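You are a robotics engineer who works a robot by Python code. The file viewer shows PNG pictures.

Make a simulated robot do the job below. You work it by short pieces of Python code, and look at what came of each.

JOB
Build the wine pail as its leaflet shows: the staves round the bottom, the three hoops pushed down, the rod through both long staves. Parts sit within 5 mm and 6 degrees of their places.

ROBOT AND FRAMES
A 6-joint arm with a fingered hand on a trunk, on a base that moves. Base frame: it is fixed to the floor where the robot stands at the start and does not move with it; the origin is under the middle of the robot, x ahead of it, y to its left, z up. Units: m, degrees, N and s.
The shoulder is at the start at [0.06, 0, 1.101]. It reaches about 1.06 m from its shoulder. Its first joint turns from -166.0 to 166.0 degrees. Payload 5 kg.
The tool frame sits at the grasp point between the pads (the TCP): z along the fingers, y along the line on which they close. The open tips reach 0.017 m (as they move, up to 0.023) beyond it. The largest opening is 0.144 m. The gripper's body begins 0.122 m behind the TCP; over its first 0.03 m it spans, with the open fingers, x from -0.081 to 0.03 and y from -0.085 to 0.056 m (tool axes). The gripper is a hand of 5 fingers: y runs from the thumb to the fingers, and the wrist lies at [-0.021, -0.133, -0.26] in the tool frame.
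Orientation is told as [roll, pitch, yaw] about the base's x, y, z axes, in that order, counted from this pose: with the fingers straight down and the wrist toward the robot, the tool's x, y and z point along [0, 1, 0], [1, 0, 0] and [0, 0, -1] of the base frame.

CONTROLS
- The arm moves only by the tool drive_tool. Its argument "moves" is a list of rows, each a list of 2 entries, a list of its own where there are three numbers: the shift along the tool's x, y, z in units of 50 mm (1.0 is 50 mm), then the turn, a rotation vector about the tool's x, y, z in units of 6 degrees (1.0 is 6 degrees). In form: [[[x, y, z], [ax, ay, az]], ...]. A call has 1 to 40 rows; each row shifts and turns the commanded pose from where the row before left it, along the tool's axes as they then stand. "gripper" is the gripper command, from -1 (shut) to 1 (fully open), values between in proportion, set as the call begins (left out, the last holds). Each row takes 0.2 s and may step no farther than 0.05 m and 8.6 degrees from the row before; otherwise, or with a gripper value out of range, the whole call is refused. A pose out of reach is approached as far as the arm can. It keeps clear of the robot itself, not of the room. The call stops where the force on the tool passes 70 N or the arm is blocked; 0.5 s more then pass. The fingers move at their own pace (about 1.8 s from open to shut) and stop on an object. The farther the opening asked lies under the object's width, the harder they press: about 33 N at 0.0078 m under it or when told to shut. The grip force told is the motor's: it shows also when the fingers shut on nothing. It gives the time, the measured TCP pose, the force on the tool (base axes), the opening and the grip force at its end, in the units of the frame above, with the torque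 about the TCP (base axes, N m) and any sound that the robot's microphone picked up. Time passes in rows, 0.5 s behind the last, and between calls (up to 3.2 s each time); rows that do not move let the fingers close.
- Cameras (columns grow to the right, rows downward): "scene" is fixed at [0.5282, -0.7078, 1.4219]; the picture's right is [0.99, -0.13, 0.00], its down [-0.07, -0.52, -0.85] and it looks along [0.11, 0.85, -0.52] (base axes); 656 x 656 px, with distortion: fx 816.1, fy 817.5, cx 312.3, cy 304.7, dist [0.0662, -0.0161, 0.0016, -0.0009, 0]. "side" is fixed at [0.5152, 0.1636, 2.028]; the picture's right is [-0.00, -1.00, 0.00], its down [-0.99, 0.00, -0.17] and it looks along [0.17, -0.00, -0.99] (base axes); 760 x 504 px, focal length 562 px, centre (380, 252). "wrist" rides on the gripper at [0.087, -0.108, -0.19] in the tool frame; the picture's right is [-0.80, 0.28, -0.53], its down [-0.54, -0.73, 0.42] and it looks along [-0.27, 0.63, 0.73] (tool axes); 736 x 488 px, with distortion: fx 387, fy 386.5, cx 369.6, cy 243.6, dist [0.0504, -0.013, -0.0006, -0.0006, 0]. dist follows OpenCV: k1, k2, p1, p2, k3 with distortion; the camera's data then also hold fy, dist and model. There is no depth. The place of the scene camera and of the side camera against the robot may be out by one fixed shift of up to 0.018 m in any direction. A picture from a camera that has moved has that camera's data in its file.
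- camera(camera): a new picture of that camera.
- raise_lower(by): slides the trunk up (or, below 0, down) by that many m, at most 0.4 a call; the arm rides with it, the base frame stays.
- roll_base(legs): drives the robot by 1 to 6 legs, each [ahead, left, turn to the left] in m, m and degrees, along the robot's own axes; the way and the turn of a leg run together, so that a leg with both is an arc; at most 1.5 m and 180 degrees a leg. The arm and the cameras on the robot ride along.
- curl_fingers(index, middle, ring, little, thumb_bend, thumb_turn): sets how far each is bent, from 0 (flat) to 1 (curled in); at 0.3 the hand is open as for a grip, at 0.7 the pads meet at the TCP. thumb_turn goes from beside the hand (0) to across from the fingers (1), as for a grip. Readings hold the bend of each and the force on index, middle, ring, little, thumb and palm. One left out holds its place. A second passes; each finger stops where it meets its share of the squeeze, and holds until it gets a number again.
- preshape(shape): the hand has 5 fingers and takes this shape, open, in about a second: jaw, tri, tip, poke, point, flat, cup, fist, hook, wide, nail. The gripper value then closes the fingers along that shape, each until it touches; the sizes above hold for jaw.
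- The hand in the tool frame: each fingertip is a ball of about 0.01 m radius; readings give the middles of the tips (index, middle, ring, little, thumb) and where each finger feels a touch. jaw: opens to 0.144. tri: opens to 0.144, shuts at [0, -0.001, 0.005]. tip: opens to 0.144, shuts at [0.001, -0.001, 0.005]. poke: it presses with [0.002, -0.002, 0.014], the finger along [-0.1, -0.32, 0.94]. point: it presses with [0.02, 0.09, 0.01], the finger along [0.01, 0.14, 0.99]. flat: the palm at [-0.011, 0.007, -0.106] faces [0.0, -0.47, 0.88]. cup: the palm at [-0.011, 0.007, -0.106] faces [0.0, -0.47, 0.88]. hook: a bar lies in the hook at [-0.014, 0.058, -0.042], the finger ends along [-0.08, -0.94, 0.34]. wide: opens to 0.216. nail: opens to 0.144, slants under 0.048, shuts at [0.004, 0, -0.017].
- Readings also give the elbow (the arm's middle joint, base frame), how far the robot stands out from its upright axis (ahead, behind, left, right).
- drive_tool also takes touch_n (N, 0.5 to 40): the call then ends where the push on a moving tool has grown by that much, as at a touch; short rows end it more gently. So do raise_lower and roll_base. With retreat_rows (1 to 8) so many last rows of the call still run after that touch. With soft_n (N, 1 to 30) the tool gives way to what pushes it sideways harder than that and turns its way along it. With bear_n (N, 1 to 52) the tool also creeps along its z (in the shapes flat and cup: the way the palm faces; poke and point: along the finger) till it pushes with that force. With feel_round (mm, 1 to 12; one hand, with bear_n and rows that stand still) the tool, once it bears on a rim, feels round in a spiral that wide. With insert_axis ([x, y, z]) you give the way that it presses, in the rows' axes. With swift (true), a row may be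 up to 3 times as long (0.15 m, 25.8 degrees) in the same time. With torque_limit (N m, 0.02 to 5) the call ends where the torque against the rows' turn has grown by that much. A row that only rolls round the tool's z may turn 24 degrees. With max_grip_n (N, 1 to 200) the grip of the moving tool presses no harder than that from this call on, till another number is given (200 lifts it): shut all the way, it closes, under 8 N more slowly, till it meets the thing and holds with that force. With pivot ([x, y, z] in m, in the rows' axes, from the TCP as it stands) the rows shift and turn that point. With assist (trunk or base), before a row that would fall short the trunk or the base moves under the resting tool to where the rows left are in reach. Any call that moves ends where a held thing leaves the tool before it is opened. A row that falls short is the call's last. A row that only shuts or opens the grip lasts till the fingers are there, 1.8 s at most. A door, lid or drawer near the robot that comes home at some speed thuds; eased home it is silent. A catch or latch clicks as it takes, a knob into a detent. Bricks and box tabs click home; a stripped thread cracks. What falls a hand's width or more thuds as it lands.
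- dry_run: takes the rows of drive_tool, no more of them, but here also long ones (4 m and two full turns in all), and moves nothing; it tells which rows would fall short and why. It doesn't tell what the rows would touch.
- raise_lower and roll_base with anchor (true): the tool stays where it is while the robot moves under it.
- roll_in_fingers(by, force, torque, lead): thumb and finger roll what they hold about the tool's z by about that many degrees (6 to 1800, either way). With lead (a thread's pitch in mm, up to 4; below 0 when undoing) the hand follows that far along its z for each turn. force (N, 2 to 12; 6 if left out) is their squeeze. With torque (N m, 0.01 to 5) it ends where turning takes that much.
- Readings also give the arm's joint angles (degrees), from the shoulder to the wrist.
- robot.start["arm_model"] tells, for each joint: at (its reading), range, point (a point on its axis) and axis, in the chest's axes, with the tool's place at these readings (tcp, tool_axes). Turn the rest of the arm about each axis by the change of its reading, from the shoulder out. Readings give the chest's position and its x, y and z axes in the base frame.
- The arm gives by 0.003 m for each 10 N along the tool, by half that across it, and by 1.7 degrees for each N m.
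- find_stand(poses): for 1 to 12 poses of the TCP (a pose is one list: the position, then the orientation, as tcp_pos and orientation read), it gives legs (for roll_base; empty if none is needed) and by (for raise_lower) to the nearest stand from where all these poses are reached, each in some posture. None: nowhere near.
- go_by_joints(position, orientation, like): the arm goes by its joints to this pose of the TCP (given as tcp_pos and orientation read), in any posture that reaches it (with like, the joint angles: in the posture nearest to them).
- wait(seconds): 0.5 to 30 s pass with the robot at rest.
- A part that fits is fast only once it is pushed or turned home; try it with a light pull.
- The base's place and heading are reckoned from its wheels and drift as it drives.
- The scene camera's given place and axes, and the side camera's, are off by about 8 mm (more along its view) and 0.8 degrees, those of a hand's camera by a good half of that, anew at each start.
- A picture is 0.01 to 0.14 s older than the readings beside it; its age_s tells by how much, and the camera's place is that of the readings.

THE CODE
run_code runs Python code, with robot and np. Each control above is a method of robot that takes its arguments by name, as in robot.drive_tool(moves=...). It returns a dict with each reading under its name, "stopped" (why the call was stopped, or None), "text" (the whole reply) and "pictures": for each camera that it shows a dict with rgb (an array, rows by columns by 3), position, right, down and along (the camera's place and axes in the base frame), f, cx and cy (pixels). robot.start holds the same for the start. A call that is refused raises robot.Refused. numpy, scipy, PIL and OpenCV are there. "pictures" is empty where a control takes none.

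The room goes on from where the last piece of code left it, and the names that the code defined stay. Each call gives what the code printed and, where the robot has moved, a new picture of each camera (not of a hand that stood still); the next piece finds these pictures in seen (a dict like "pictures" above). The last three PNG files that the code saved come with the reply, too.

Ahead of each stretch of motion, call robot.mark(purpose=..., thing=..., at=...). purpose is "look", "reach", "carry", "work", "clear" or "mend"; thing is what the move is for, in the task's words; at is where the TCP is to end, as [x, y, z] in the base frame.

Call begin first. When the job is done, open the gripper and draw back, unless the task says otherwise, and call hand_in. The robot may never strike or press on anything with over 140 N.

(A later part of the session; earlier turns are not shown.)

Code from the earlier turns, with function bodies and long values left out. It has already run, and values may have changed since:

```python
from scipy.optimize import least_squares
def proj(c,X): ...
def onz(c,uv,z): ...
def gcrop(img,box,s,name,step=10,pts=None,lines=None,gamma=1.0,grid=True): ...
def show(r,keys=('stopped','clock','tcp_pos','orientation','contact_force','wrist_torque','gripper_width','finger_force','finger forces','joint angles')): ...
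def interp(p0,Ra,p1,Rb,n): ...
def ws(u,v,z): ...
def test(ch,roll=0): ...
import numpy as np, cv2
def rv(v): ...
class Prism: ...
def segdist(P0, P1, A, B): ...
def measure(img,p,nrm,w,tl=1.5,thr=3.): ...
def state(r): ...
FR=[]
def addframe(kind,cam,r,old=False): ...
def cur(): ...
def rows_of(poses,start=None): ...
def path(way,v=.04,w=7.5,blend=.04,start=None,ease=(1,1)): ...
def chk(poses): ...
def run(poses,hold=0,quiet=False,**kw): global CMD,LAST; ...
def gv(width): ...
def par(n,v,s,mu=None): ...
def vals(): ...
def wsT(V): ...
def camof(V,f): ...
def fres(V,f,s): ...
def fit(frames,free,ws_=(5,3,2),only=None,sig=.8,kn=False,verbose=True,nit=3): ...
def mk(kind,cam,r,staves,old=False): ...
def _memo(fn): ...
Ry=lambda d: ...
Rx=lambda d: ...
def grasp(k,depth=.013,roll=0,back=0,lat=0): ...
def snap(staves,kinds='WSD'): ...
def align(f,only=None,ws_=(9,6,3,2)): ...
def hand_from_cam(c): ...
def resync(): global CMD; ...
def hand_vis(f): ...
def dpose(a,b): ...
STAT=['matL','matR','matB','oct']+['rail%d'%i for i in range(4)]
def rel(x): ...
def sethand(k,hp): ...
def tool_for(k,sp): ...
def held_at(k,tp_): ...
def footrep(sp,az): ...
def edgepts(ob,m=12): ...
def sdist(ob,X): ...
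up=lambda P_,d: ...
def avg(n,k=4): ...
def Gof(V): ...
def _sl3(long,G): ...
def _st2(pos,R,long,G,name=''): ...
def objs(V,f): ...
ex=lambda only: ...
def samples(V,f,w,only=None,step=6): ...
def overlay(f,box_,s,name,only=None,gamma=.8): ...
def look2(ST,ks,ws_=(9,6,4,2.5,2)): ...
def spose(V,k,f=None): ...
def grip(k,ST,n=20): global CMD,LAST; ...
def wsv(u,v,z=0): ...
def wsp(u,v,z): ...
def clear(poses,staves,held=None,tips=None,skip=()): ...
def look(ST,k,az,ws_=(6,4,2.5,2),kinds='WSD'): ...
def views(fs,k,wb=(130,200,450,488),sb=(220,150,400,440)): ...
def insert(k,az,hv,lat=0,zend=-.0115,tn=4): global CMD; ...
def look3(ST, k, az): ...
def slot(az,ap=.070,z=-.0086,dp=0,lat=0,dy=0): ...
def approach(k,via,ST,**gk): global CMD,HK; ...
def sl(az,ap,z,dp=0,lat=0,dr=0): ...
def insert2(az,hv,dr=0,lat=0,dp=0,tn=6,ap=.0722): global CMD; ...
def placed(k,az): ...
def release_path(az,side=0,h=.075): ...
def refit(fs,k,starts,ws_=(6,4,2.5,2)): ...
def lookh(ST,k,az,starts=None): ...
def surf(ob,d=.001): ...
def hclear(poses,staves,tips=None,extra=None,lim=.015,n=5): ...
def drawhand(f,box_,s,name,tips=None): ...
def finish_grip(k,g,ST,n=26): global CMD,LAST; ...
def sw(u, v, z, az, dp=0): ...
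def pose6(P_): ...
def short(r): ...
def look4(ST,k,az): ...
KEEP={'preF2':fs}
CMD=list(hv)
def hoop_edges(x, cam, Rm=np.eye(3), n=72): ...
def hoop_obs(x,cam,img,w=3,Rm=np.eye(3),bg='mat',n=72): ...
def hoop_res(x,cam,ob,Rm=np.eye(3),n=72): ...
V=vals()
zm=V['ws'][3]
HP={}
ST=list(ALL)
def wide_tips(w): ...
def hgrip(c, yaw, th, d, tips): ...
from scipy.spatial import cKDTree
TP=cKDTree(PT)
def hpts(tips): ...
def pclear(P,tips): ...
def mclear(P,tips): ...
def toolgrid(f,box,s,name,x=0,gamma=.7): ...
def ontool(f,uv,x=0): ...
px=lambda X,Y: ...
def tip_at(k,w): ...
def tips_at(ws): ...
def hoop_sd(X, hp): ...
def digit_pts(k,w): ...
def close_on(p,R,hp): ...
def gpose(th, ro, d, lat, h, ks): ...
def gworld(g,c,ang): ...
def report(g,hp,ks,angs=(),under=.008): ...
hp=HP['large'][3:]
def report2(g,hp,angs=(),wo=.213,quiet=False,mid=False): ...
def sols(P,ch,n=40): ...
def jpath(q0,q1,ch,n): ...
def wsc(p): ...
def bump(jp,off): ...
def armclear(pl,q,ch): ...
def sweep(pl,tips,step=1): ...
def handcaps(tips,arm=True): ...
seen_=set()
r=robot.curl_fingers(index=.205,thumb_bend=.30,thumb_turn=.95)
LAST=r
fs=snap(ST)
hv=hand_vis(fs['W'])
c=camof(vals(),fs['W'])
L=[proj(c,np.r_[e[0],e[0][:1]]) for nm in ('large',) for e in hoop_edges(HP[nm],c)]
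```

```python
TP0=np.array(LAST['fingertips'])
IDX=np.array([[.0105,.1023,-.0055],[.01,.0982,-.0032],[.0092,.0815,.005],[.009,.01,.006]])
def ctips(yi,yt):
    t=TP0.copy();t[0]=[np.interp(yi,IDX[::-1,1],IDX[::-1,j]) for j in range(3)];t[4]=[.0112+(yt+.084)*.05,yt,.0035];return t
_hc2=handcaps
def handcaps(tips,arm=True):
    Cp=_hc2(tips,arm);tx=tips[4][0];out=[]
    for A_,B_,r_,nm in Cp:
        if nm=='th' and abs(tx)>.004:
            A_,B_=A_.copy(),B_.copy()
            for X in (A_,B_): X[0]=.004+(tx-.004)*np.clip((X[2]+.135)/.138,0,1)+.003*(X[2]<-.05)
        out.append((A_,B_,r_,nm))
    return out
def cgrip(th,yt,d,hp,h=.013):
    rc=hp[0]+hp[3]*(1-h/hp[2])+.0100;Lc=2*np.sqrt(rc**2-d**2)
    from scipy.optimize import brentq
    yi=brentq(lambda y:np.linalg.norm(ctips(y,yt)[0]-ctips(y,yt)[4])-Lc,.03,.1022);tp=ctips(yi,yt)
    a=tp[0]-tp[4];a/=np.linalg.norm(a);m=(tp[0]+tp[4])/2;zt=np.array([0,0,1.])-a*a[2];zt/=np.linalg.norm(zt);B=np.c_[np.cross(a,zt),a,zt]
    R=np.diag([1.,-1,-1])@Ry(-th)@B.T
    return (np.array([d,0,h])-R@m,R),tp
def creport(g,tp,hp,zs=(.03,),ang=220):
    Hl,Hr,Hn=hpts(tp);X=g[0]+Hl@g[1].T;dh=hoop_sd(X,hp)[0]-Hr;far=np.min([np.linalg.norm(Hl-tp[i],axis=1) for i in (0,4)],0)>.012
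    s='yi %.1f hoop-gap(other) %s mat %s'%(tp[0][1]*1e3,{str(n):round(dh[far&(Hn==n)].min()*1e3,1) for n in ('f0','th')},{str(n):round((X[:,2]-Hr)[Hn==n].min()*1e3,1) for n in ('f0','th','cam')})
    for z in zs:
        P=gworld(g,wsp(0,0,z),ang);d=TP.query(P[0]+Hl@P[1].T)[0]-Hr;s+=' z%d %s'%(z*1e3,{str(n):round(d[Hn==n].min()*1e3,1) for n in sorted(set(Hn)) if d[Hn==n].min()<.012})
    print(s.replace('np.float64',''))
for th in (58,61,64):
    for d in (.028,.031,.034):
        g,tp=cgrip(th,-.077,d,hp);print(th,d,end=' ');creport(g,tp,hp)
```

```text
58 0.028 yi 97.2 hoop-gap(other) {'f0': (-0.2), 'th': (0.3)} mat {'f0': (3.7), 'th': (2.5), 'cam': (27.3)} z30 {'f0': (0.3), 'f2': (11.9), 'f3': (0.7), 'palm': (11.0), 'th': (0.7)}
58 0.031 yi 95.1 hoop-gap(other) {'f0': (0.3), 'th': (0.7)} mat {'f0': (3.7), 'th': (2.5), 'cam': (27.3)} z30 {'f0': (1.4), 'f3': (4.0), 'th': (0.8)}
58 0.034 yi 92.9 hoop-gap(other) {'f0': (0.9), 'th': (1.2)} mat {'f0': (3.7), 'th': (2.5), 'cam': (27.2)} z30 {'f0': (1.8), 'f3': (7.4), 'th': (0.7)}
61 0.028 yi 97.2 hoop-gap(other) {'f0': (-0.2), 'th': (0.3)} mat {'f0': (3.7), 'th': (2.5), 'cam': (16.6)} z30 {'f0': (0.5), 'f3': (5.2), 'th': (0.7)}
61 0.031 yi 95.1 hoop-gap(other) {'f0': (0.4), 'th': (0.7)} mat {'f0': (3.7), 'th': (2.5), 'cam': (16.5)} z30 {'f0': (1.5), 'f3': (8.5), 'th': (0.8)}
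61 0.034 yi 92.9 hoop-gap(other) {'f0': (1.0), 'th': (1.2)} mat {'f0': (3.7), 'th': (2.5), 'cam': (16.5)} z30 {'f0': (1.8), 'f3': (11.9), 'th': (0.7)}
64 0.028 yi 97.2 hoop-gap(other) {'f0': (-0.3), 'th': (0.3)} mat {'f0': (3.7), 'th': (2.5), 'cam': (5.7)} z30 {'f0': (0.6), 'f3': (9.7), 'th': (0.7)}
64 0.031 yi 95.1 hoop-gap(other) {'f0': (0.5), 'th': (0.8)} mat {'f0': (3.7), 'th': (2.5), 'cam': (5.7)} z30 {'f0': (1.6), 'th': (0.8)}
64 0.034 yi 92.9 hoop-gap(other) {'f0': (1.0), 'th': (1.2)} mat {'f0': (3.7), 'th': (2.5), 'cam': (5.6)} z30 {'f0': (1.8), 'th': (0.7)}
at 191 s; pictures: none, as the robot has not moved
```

```python
gL,tpL=cgrip(61,-.077,.030,hp,.0128)
cD=camof(V,fs['D']);rest=onz(cD,[(470,210),(488,212)],zm+.018);print([wsc(x).round(3) for x in rest])
A=gworld(gL,HP['large'][:3],188);Hl,Hr,Hn=hpts(TP0);X=A[0]+Hl@A[1].T
RP=np.array([a+[0,0,-dz]+wsv(du,0,0) for a in np.linspace(rest[0],rest[1],10) for dz in (-.003,.005,.012) for du in (-.006,.006)])
print('rest',(cKDTree(RP).query(X)[0]-Hr).min(),'small hoop',(hoop_sd(X-HP['small'][:3],HP['small'][3:])[0]-Hr).min(),'own',[(n,(hoop_sd(X-HP['large'][:3],hp)[0]-Hr)[Hn==n].min().round(4)) for n in ('f0','th')],'cam',wsc(A[0]+A[1]@[.087,-.108,-.19]))
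CMD=list(hv)
pl=path([up(A,.026),up(A,.006)],v=.014,w=3,blend=.01);print(sweep(pl,TP0))
r=run(pl,hold=1)
fs=snap(ST);align(fs['W'],only=STAT);hv=hand_vis(fs['W']);print(dpose(hv,CMD),dpose(hv,cur()))
c=camof(vals(),fs['W']);L=[proj(c,np.r_[e[0],e[0][:1]]) for nm in ('large',) for e in hoop_edges(HP[nm],c)]
gcrop(fs['W']['cam']['rgb'],(150,100,520,488),2.8,'h.png',lines=L,grid=False,gamma=.6)
```

```text
[array([ 0.186, -0.062,  0.018]), array([ 0.187, -0.1  ,  0.018])]
rest 0.019016958442316677 small hoop 0.01614503935101903 own [('f0', np.float64(0.0062)), ('th', np.float64(0.0059))] cam [-0.024  -0.3609  0.0413]
[(87, 39), (86, 36), (86, 31), (85, 22), (84, 13), (83, 9)]
{'stopped': None, 'clock': 192.1, 'tcp_pos': [0.7752, -0.1926, 0.8628], 'orientation': [-61.3, 1.2, 89.1], 'contact_force': [0.5, -0.7, -0.1], 'wrist_torque': [-0.02, 0.0, -0.03], 'gripper_width': 0.1719, 'finger_force': 0.0, 'finger forces': [0.0, 0.0, 0.1, 0.0, 0.0, 0.0], 'joint angles': [39.0, 26.0, 0.0, 122.9, 65.8, 75.7, 120.2]}
   joints allow a turn about the tool's z of [120.0, -100.0]
  off mm [ 0.5 -2.5  2.1] deg [ 0.17 -0.3   0.02]
n132 [ 0.0018 -0.0005 -0.0007 -0.0008  0.0042 -0.0077] 105 0.5
(array([-1.1, -1.4,  0.6]), array([ 0.33,  0.31, -0.14])) (array([-1.6,  1.1, -1.6]), array([ 0.16,  0.6 , -0.16]))
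at 192 s; pictures: scene, wrist, side, h.png
```

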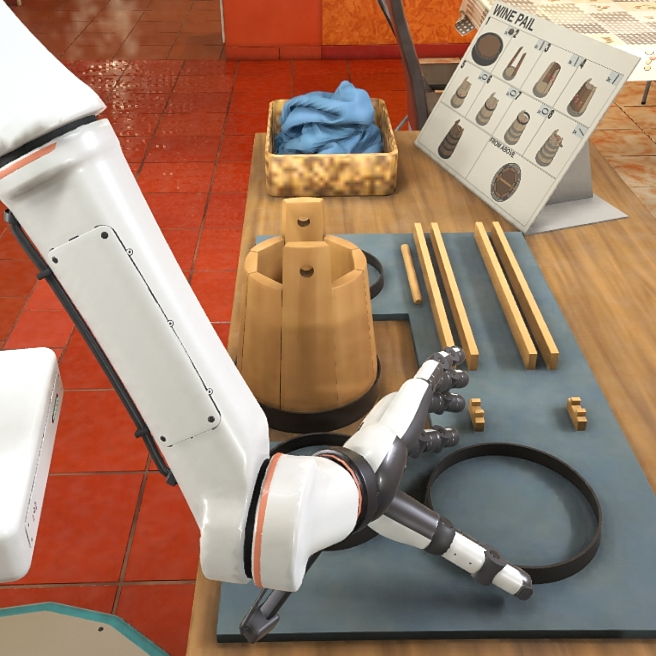

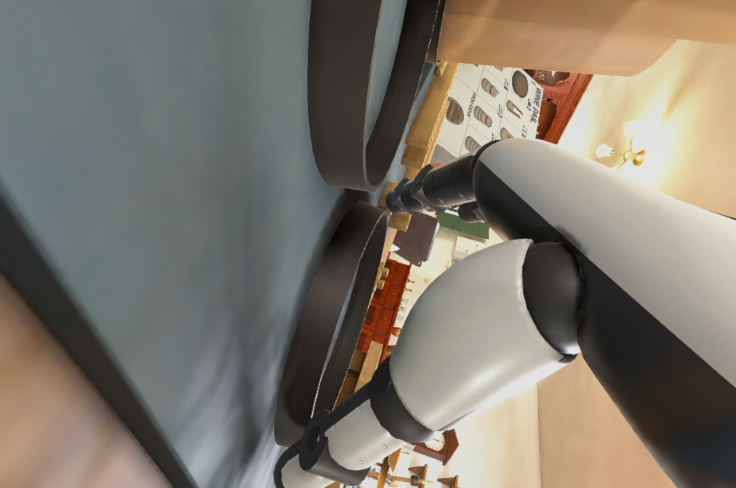

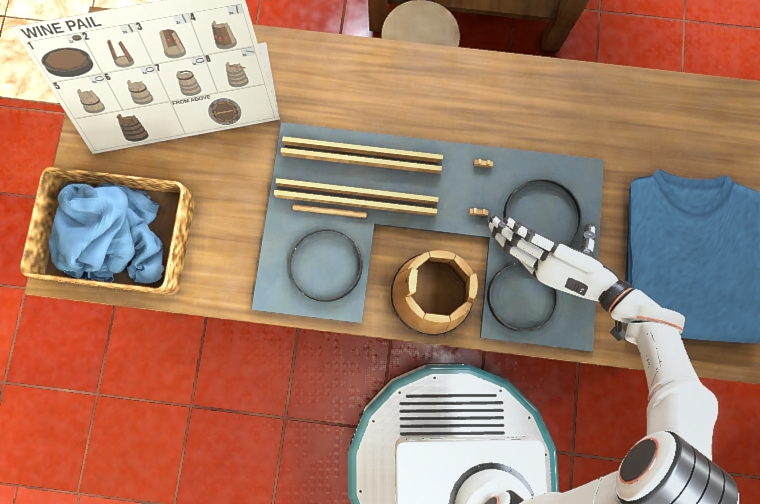

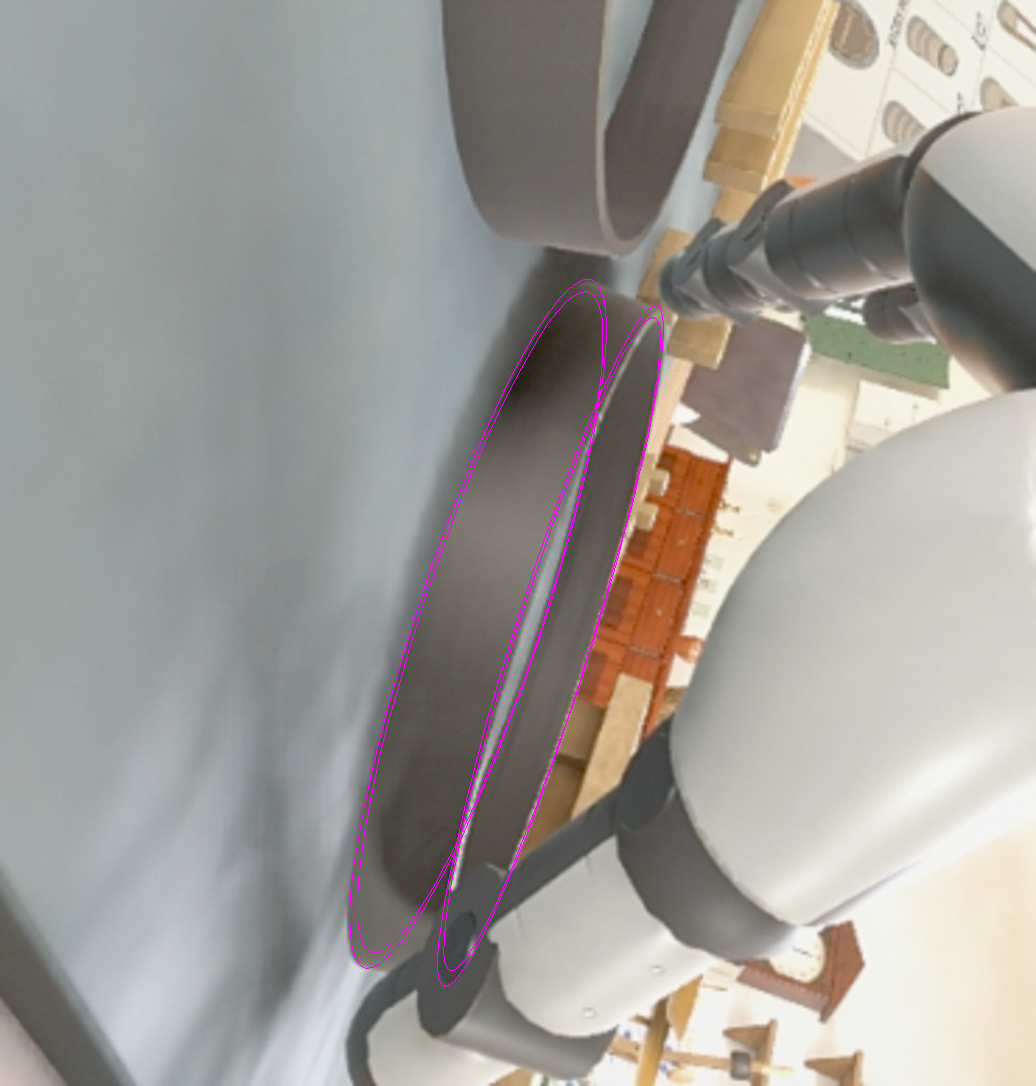

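```python
for f in fs.values(): f['st']['p'],f['st']['R']=hv
print([wsc(hv[0]+hv[1]@t).round(4) for t in TP0])
drawhand(fs['W'],(250,130,520,488),3.5,'h.png');drawhand(fs['S'],(380,330,620,620),3.8,'hs.png')
```

```text
[array([ 0.1481, -0.131 ,  0.021 ]), array([ 0.157 , -0.1063,  0.0441]), array([ 0.159 , -0.1058,  0.0756]), array([ 0.149 , -0.1229,  0.1179]), array([ 0.1767, -0.3155,  0.0194])]
at 192 s; pictures: h.png, hs.png
```

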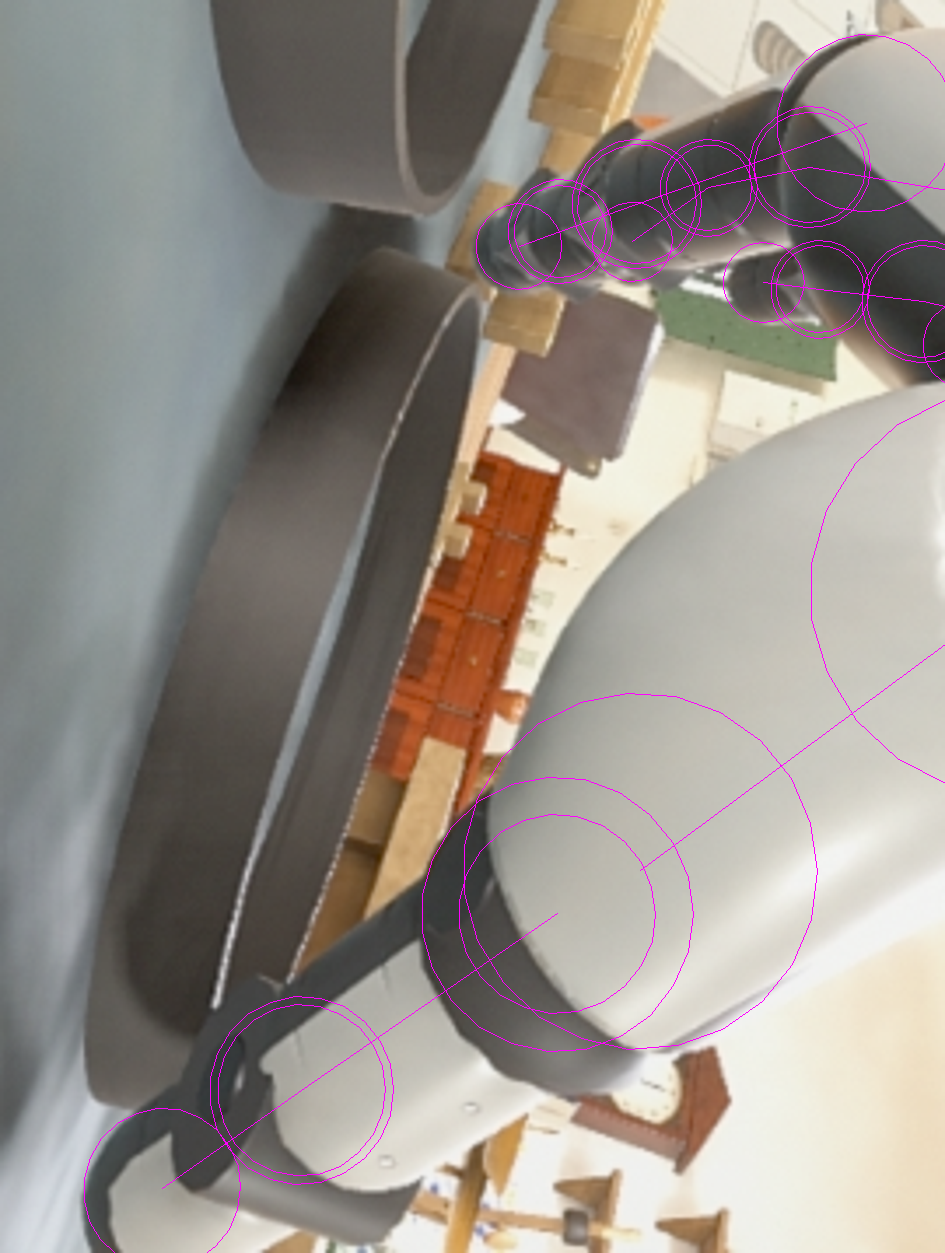

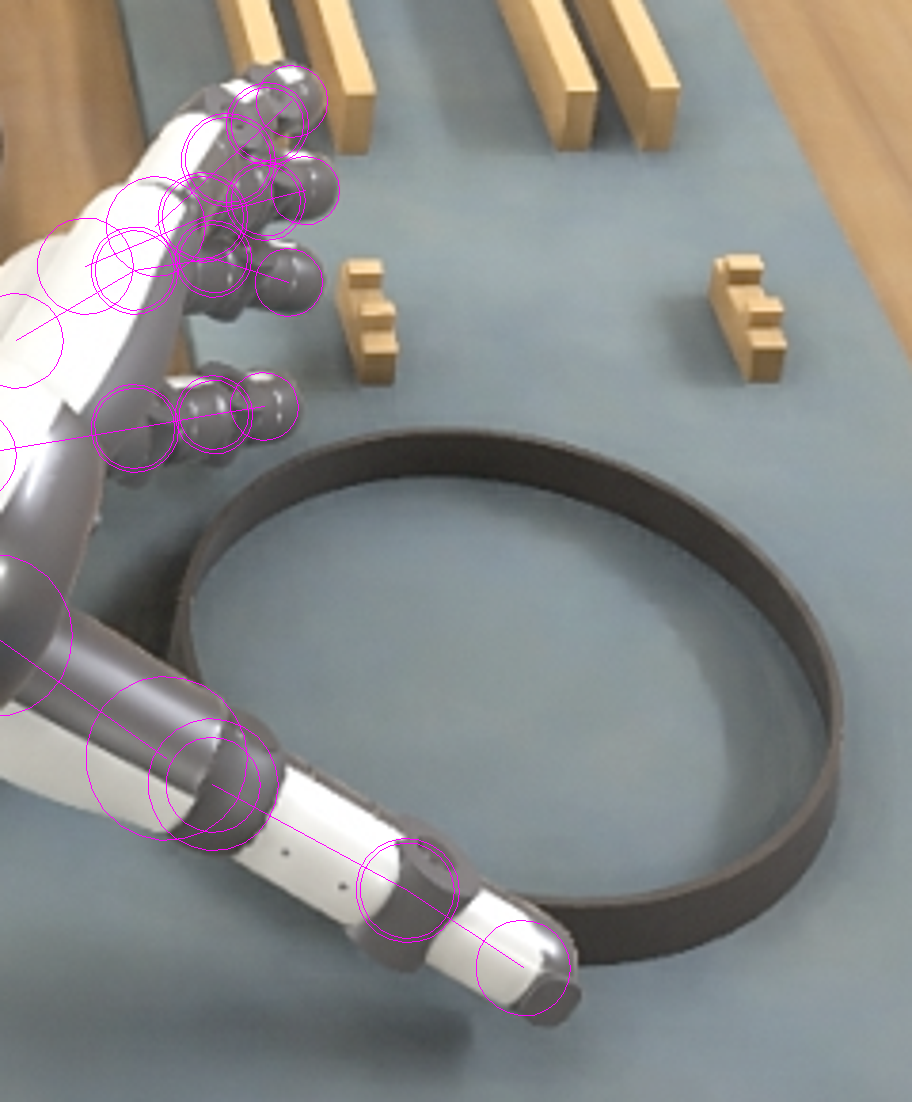

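```python
CMD=list(hv)
r=run([up(A,.003),up(A,-.0003)],max_grip_n=34,touch_n=6)
r=robot.curl_fingers(index=.35,thumb_bend=.43,thumb_turn=.95);LAST=r;show(r);print(r['bend'],r['fingertips'])
```

```text
{'stopped': None, 'clock': 193.0, 'tcp_pos': [0.7752, -0.1909, 0.8553], 'orientation': [-61.3, 1.1, 89.1], 'contact_force': [-0.2, 0.7, 0.2], 'wrist_torque': [0.01, 0.02, 0.01], 'gripper_width': 0.1719, 'finger_force': 0.0, 'finger forces': [0.1, 0.0, 0.0, 0.0, 0.1, 0.1], 'joint angles': [38.7, 26.9, 0.0, 122.9, 66.6, 75.5, 119.3]}
   joints allow a turn about the tool's z of [120.0, -100.0]
  off mm [ 0.5 -0.8  0.9] deg [ 0.27 -0.3   0.02]
{'stopped': None, 'clock': 194.3, 'tcp_pos': [0.7753, -0.1903, 0.8556], 'orientation': [-61.1, 1.2, 89.2], 'contact_force': [-0.1, -0.1, 1.2], 'wrist_torque': [0.15, -0.02, 0.04], 'gripper_width': 0.148, 'finger_force': 4.5, 'finger forces': [4.7, 0.0, 0.0, 0.0, 3.7, 0.0], 'joint angles': [38.7, 27.0, 0.0, 122.8, 66.4, 75.4, 119.4]}
   mean force [-0.13, 0.33, 0.74]
   touch [[0.008, 0.0688, 0.0038], None, None, None, [0.0086, -0.0769, 0.0028]]
[0.31, 0.12, 0.08, 0.0, 0.1, 1.0] [[0.008, 0.0777, 0.006], [-0.0157, 0.1254, -0.0069], [-0.0442, 0.1251, -0.0205], [-0.075, 0.1085, -0.0514], [0.0104, -0.0848, 0.0]]
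at 194 s; pictures: scene, wrist, side
```

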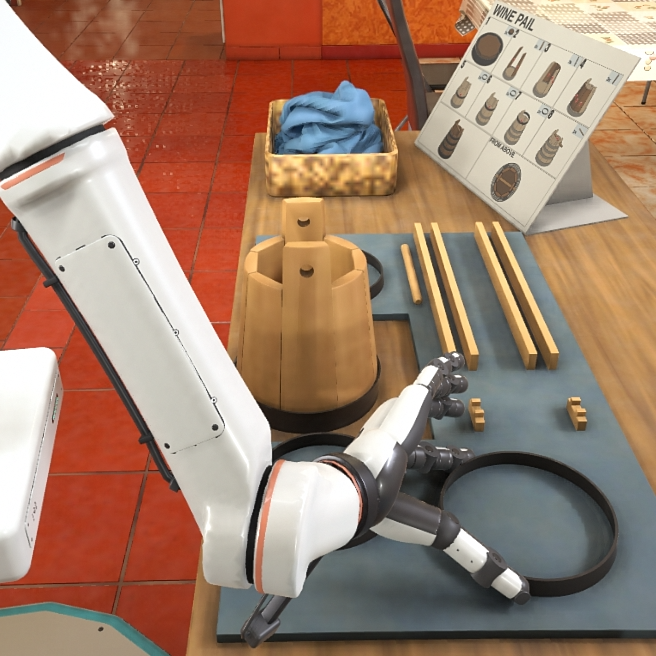

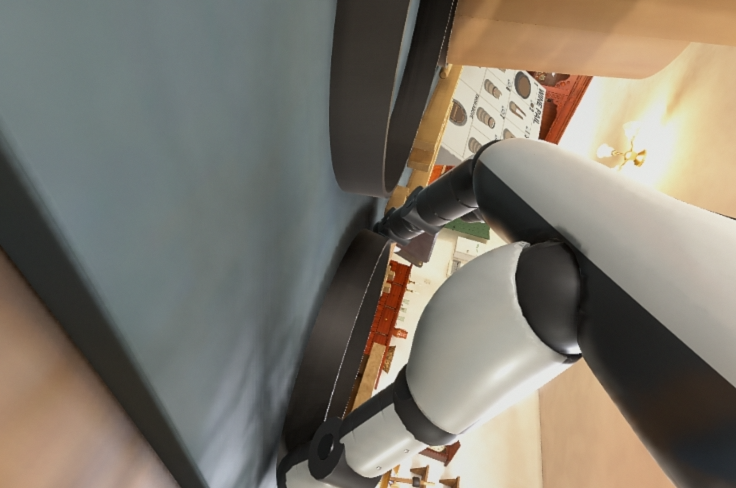

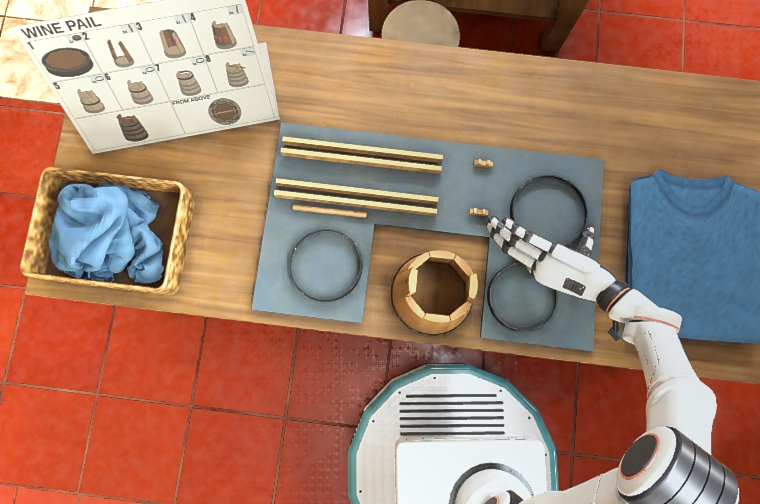

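```python
r=robot.camera(camera='side');print(r['text'])
print([k for k in r])
```

```text
taken
['stopped', 'text', 'taken', 'pictures']
at 194 s; pictures: none, as the robot has not moved
```

```python
r=robot.wait(seconds=.5);LAST=r;print(r['text'])
fs=snap(ST)
f=fs['D'];c=camof(V,f);x=HP['large'].copy();x[:2]+=[.008,-.012]
OBf=[(camof(V,fs[k]),fs[k]['cam']['rgb']) for k in 'SD']
for w in (7,4,2):
    OB=[(c,hoop_obs(x,c,im,w)) for c,im in OBf]
    s=least_squares(lambda y:np.concatenate([hoop_res(np.r_[y,x[2:]],c,o) for c,o in OB]),x[:2],loss='cauchy',f_scale=.5,x_scale=.001);x[:2]=s.x
print(x,wsc(x[:3]),(x-HP['large'])[:2]);xL=x.copy()
drawhand(fs['W'],(250,130,520,488),3.2,'h.png');drawhand(fs['S'],(380,330,640,620),3.8,'hs.png')
```

```text
clock: 194.8
tcp_pos: [0.7784, -0.1912, 0.8587]
orientation: [-61.5, 2.9, 89.4]
contact_force: [4.7, 0.3, 10.7]
mean force: [1.34, 0.26, 6.66]
wrist_torque: [-1.03, 0.0, 0.38]
gripper_width: 0.1459
finger_force: 7.5
shape: fingers
bend: [0.32, 0.12, 0.08, 0.0, 0.1, 0.94]
finger forces: [2.4, 0.1, 0.0, 0.1, 12.9, 0.1]
fingertips: [[0.0091, 0.0764, 0.0066], [-0.0157, 0.1254, -0.0069], [-0.0442, 0.1251, -0.0205], [-0.075, 0.1085, -0.0514], [0.0241, -0.0837, 0.001]]
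touch: [[0.0094, 0.0685, 0.009], -, -, -, [0.0303, -0.0886, 0.0058]]
joint angles: [38.4, 26.2, 0.0, 122.7, 66.5, 74.3, 119.4]
elbow: [0.3654, -0.1622, 1.3366]
trunk travel left (down, up): [-0.449, 0.141]
robot x, y, heading: [0.1531, -0.0433, 0.2]
stands out: [0.642, 0.319, 0.319, 0.337]
chest position: [0.1572, -0.0435, 1.0392]
chest axes: [[1.0, -0.0011, -0.0005], [0.0011, 1.0, 0.0], [0.0005, 0.0, 1.0]]
[ 0.813  -0.1979  0.8319  0.0811  0.003   0.017   0.0018] [ 0.2095 -0.2326  0.    ] [ 0.0127 -0.0173]
at 195 s; pictures: scene, wrist, side, h.png, hs.png
```

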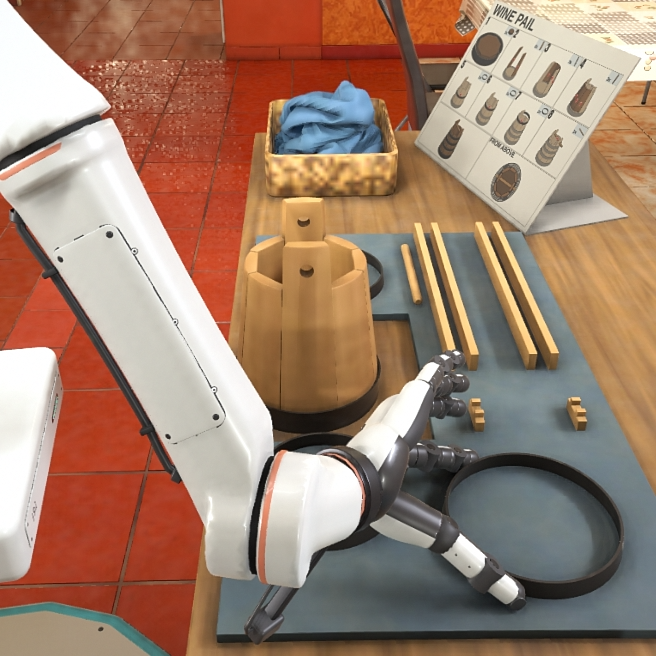

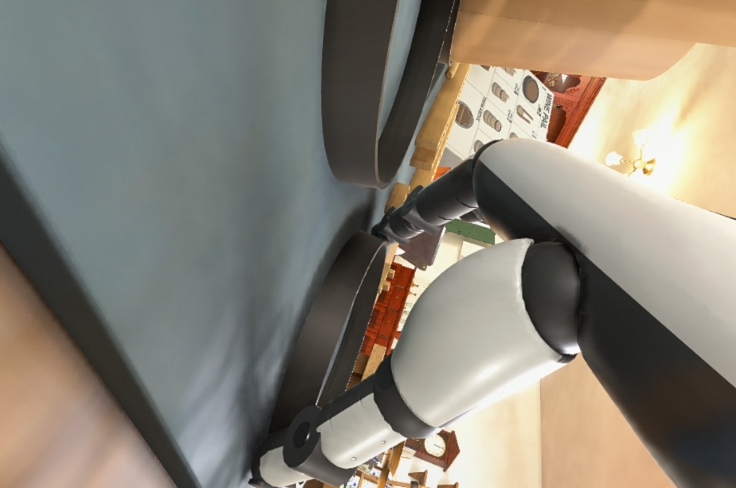

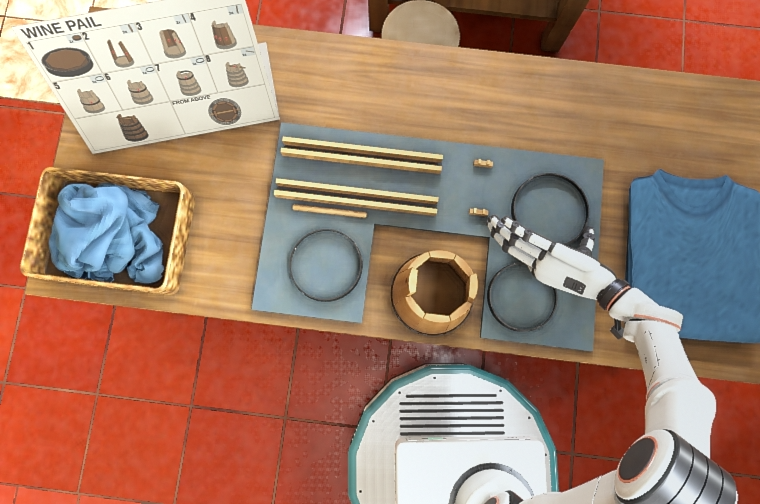

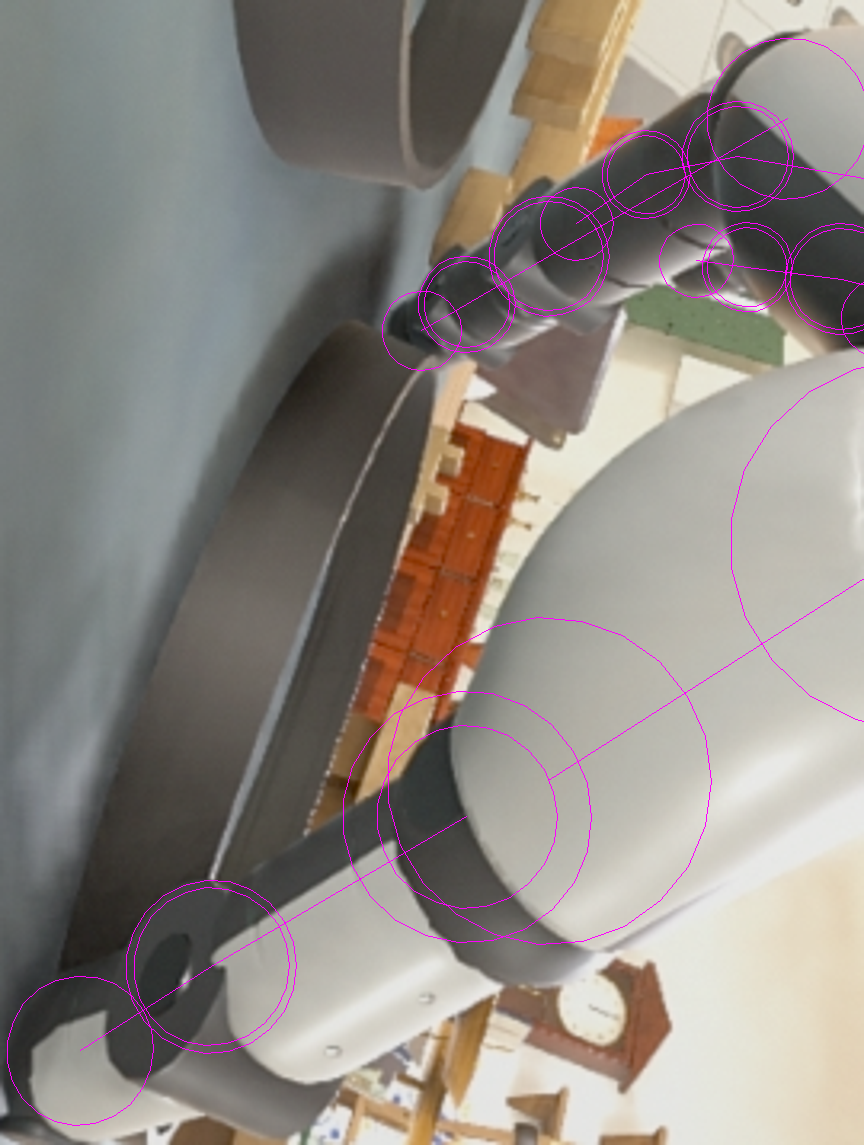

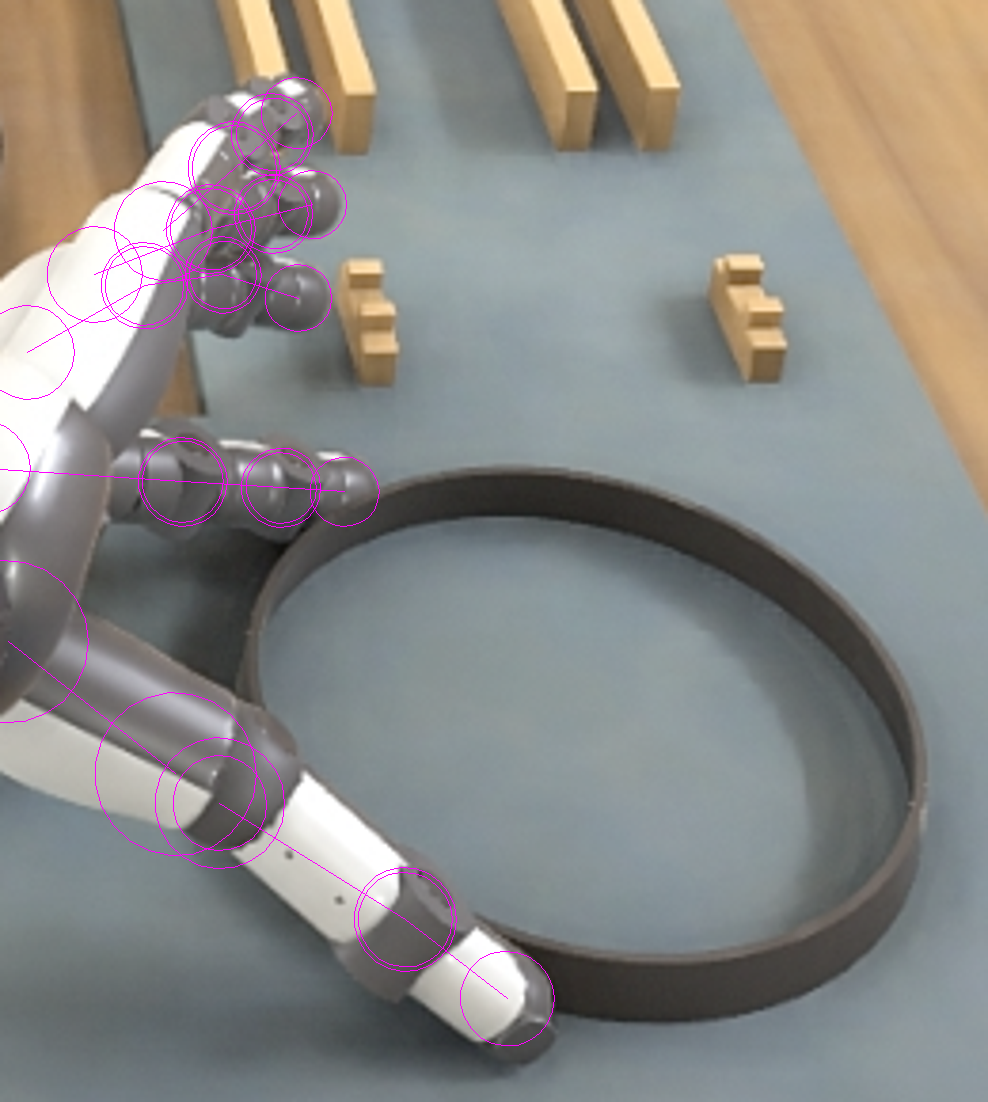

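```python
robot.mark(purpose='mend',thing='large hoop',at=A[0].tolist())
r=robot.curl_fingers(index=.225,thumb_bend=.30,thumb_turn=.95);LAST=r;show(r);print(r['bend'],r['fingertips'])
```

```text
{'stopped': None, 'clock': 196.1, 'tcp_pos': [0.7771, -0.1912, 0.8544], 'orientation': [-61.1, 1.5, 89.2], 'contact_force': [0.1, -0.3, 0.3], 'wrist_torque': [0.0, -0.03, 0.02], 'gripper_width': 0.1794, 'finger_force': 0.1, 'finger forces': [0.0, 0.0, 0.1, 0.1, 0.0, 0.1], 'joint angles': [38.6, 26.9, 0.0, 122.8, 66.6, 75.1, 119.5]}
   mean force [0.53, 0.82, 3.97]
[0.23, 0.12, 0.08, 0.0, 0.26, 0.91] [[0.0104, 0.0969, -0.0022], [-0.0157, 0.1254, -0.0069], [-0.0442, 0.1251, -0.0205], [-0.075, 0.1085, -0.0514], [0.0131, -0.098, -0.0022]]
at 196 s; pictures: scene, wrist, side
```

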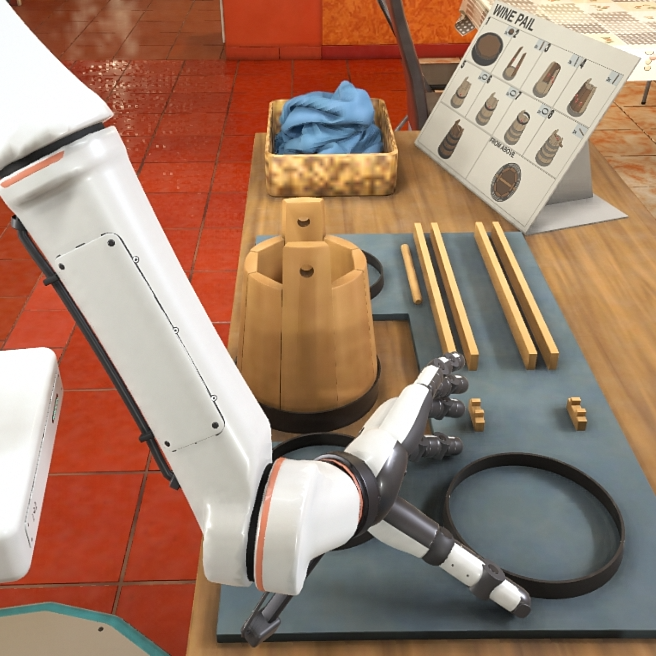

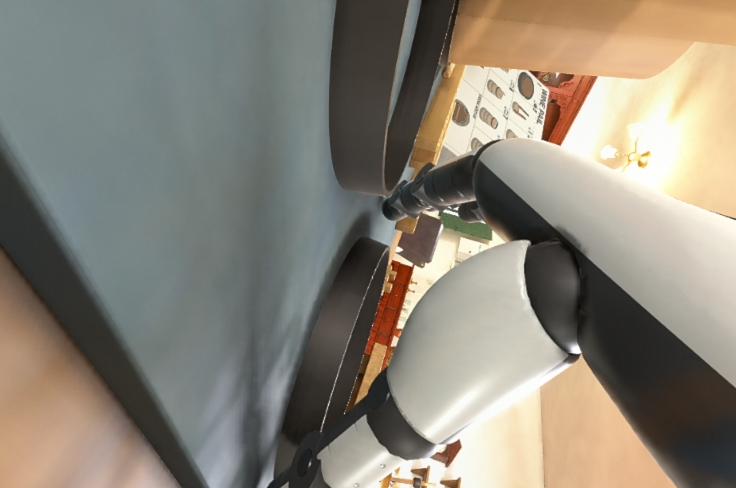

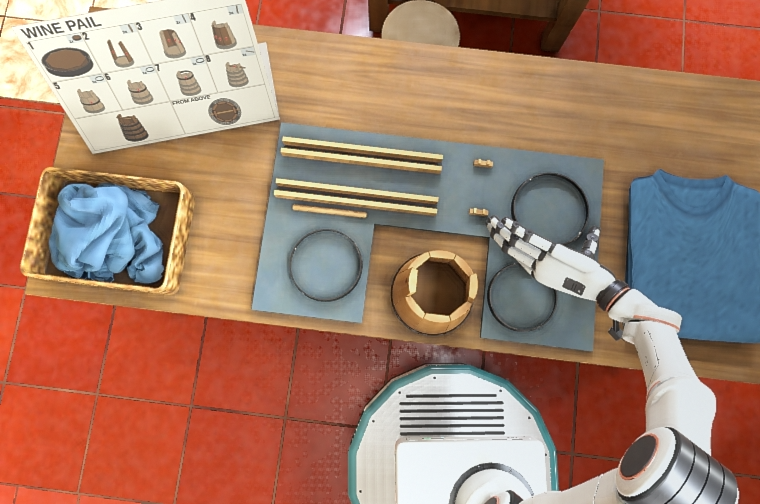

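```python
def hoopxy(x,fs,keys='SD',ws_=(5,3,2)):
    x=x.copy();OBf=[(camof(vals(),fs[k]),fs[k]['cam']['rgb']) for k in keys]
    for w in ws_:
        OB=[(c,hoop_obs(x,c,im,w)) for c,im in OBf]
        s=least_squares(lambda y:np.concatenate([hoop_res(np.r_[y,x[2:]],c,o) for c,o in OB]),x[:2],loss='cauchy',f_scale=.5,x_scale=.001);x[:2]=s.x
    return x
fs=snap(ST);xL=hoopxy(xL,fs);print(wsc(xL[:3]))
gL,tpL=cgrip(61,-.0835,.030,hp,.0130);creport(gL,tpL,hp)
A=gworld(gL,xL[:3],186);Hl,Hr,Hn=hpts(TP0)
A1=(A[0]-A[1][:,1]*.003,A[1]);print(dpose(A1,CMD),'cam',wsc(A[0]+A[1]@[.087,-.108,-.19]))
pl=path([A1],v=.008,w=2)
for P in pl: X=P[0]+Hl@P[1].T;print([(n,(hoop_sd(X-xL[:3],hp)[0]-Hr)[Hn==n].min().round(4)) for n in ('f0','th')])
r=run(pl,hold=1);print(r['bend'],r['fingertips'])
```

```text
[ 0.2106 -0.2322  0.    ]
yi 89.4 hoop-gap(other) {'f0': (0.7), 'th': (-0.1)} mat {'f0': (3.7), 'th': (2.5), 'cam': (15.9)} z30 {'f0': (1.7), 'th': (0.7)}
(array([ 12.2, -12.6,   0.9]), array([ 0.51, -0.01, -1.08])) cam [-0.0129 -0.3653  0.0409]
[('f0', np.float64(0.0243)), ('th', np.float64(-0.0029))]
[('f0', np.float64(0.0188)), ('th', np.float64(-0.0008))]
[('f0', np.float64(0.0133)), ('th', np.float64(0.0016))]
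[('f0', np.float64(0.0105)), ('th', np.float64(0.0028))]
{'stopped': None, 'clock': 197.5, 'tcp_pos': [0.7884, -0.2038, 0.8556], 'orientation': [-61.0, 1.0, 88.0], 'contact_force': [-0.1, 1.0, -0.7], 'wrist_torque': [-0.04, 0.0, -0.04], 'gripper_width': 0.1815, 'finger_force': 0.1, 'finger forces': [0.1, 0.1, 0.0, 0.0, 0.0, 0.0], 'joint angles': [38.8, 28.3, 0.0, 120.3, 66.8, 75.1, 121.1]}
   joints allow a turn about the tool's z of [120.0, -100.0]
  off mm [ 1.5 -1.   0.4] deg [-0.14  0.   -0.  ]
[0.22, 0.12, 0.08, 0.0, 0.27, 0.92] [[0.0114, 0.0993, -0.0022], [-0.0157, 0.1254, -0.0069], [-0.0442, 0.1251, -0.0205], [-0.075, 0.1085, -0.0514], [0.012, -0.0981, -0.0025]]
at 198 s; pictures: scene, wrist, side
```

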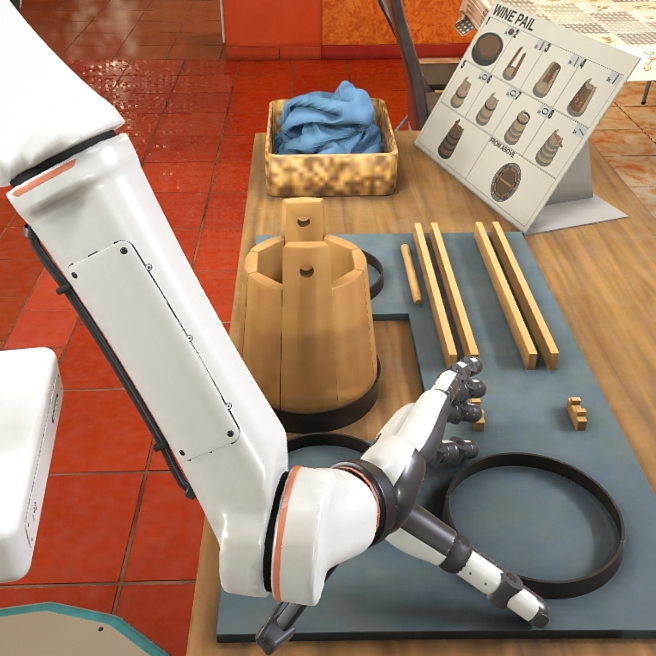

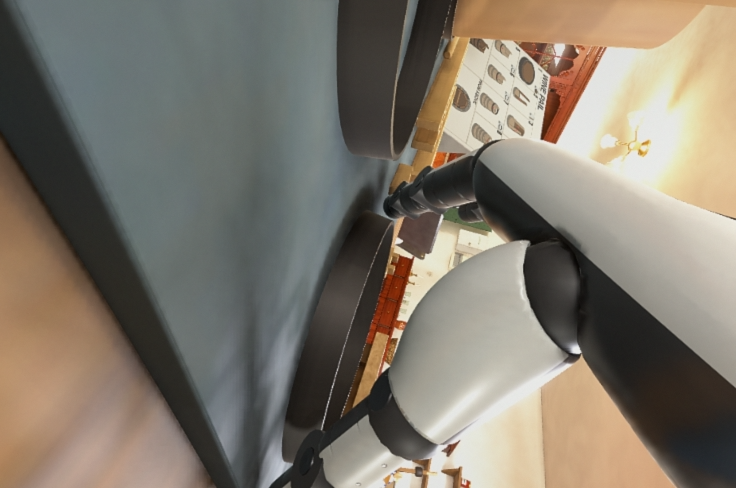

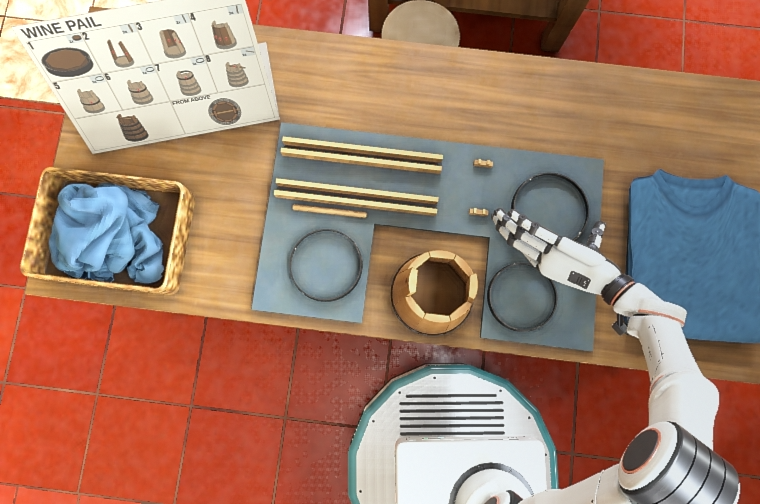

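```python
gw=lambda w:float(np.clip(w/.216*2-1,-1,1))
handcaps=_hc2
gL=gpose(59.5,0,.030,.0,.0132,[0]);tpL,co=report2(gL,hp,(220,))
A=gworld(gL,xL[:3],186);print(dpose(A,CMD),'cam',wsc(A[0]+A[1]@[.087,-.108,-.19]))
tpo=tips_at(.172);Hl,Hr,Hn=hpts(tpo);X=A[0]+Hl@A[1].T
print('rest',(cKDTree(RP).query(X)[0]-Hr).min(),'small hoop',(hoop_sd(X-HP['small'][:3],HP['small'][3:])[0]-Hr).min(),[(n,(hoop_sd(X-xL[:3],hp)[0]-Hr)[Hn==n].min().round(4)) for n in ('f0','f1','th')])
A1=up(A,.0015)
pl=[tuple(CMD),(CMD[0]+[0,0,.002],CMD[1])]+path([up(A,.004),A1],v=.003,w=1,start=(CMD[0]+[0,0,.002],CMD[1]),blend=0)
r=run(pl,hold=1,gripper=gw(.174),touch_n=8);print(r['shape'],r['bend'],r['fingertips'])
print([wsc(cur()[0]+cur()[1]@t).round(4) for t in r['fingertips']])
```

```text
w 151 155 | fr 24/6(z12) 25/12(z17) d 32 | mat 2.1 f0 220:(28, 'th')
(array([-0.5,  6.8, -6.4]), array([ 3.38,  1.38, -1.23])) cam [-0.0161 -0.3583  0.0339]
rest 0.031150375318833735 small hoop 0.023896252803867913 [('f0', np.float64(0.0127)), ('f1', np.float64(0.0174)), ('th', np.float64(0.0077))]
{'stopped': None, 'clock': 200.3, 'tcp_pos': [0.789, -0.1963, 0.8516], 'orientation': [-59.6, -2.1, 86.9], 'contact_force': [0.8, 0.5, -0.7], 'wrist_torque': [0.01, 0.0, 0.0], 'gripper_width': 0.1742, 'finger_force': 0.0, 'finger forces': [0.0, 0.0, 0.0, 0.1, 0.0, 0.0], 'joint angles': [38.5, 29.1, 0.0, 120.5, 67.5, 76.0, 123.0]}
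   joints allow a turn about the tool's z of [120.0, -100.0]
  off mm [ 2.6 -0.3  1.2] deg [-0.36 -0.11  0.15]
wide [0.25, 0.25, 0.23, 0.17, 0.0, 1.0] [[0.0093, 0.0965, -0.0051], [-0.0155, 0.0968, -0.0041], [-0.039, 0.0976, -0.0095], [-0.0611, 0.0938, -0.0367], [0.0005, -0.0981, -0.0069]]
[array([ 0.1689, -0.1385,  0.0178]), array([ 0.1823, -0.1379,  0.0387]), array([ 0.1896, -0.1374,  0.0617]), array([ 0.1777, -0.1433,  0.0943]), array([ 0.187 , -0.3325,  0.0191])]
at 200 s; pictures: scene, wrist, side
```

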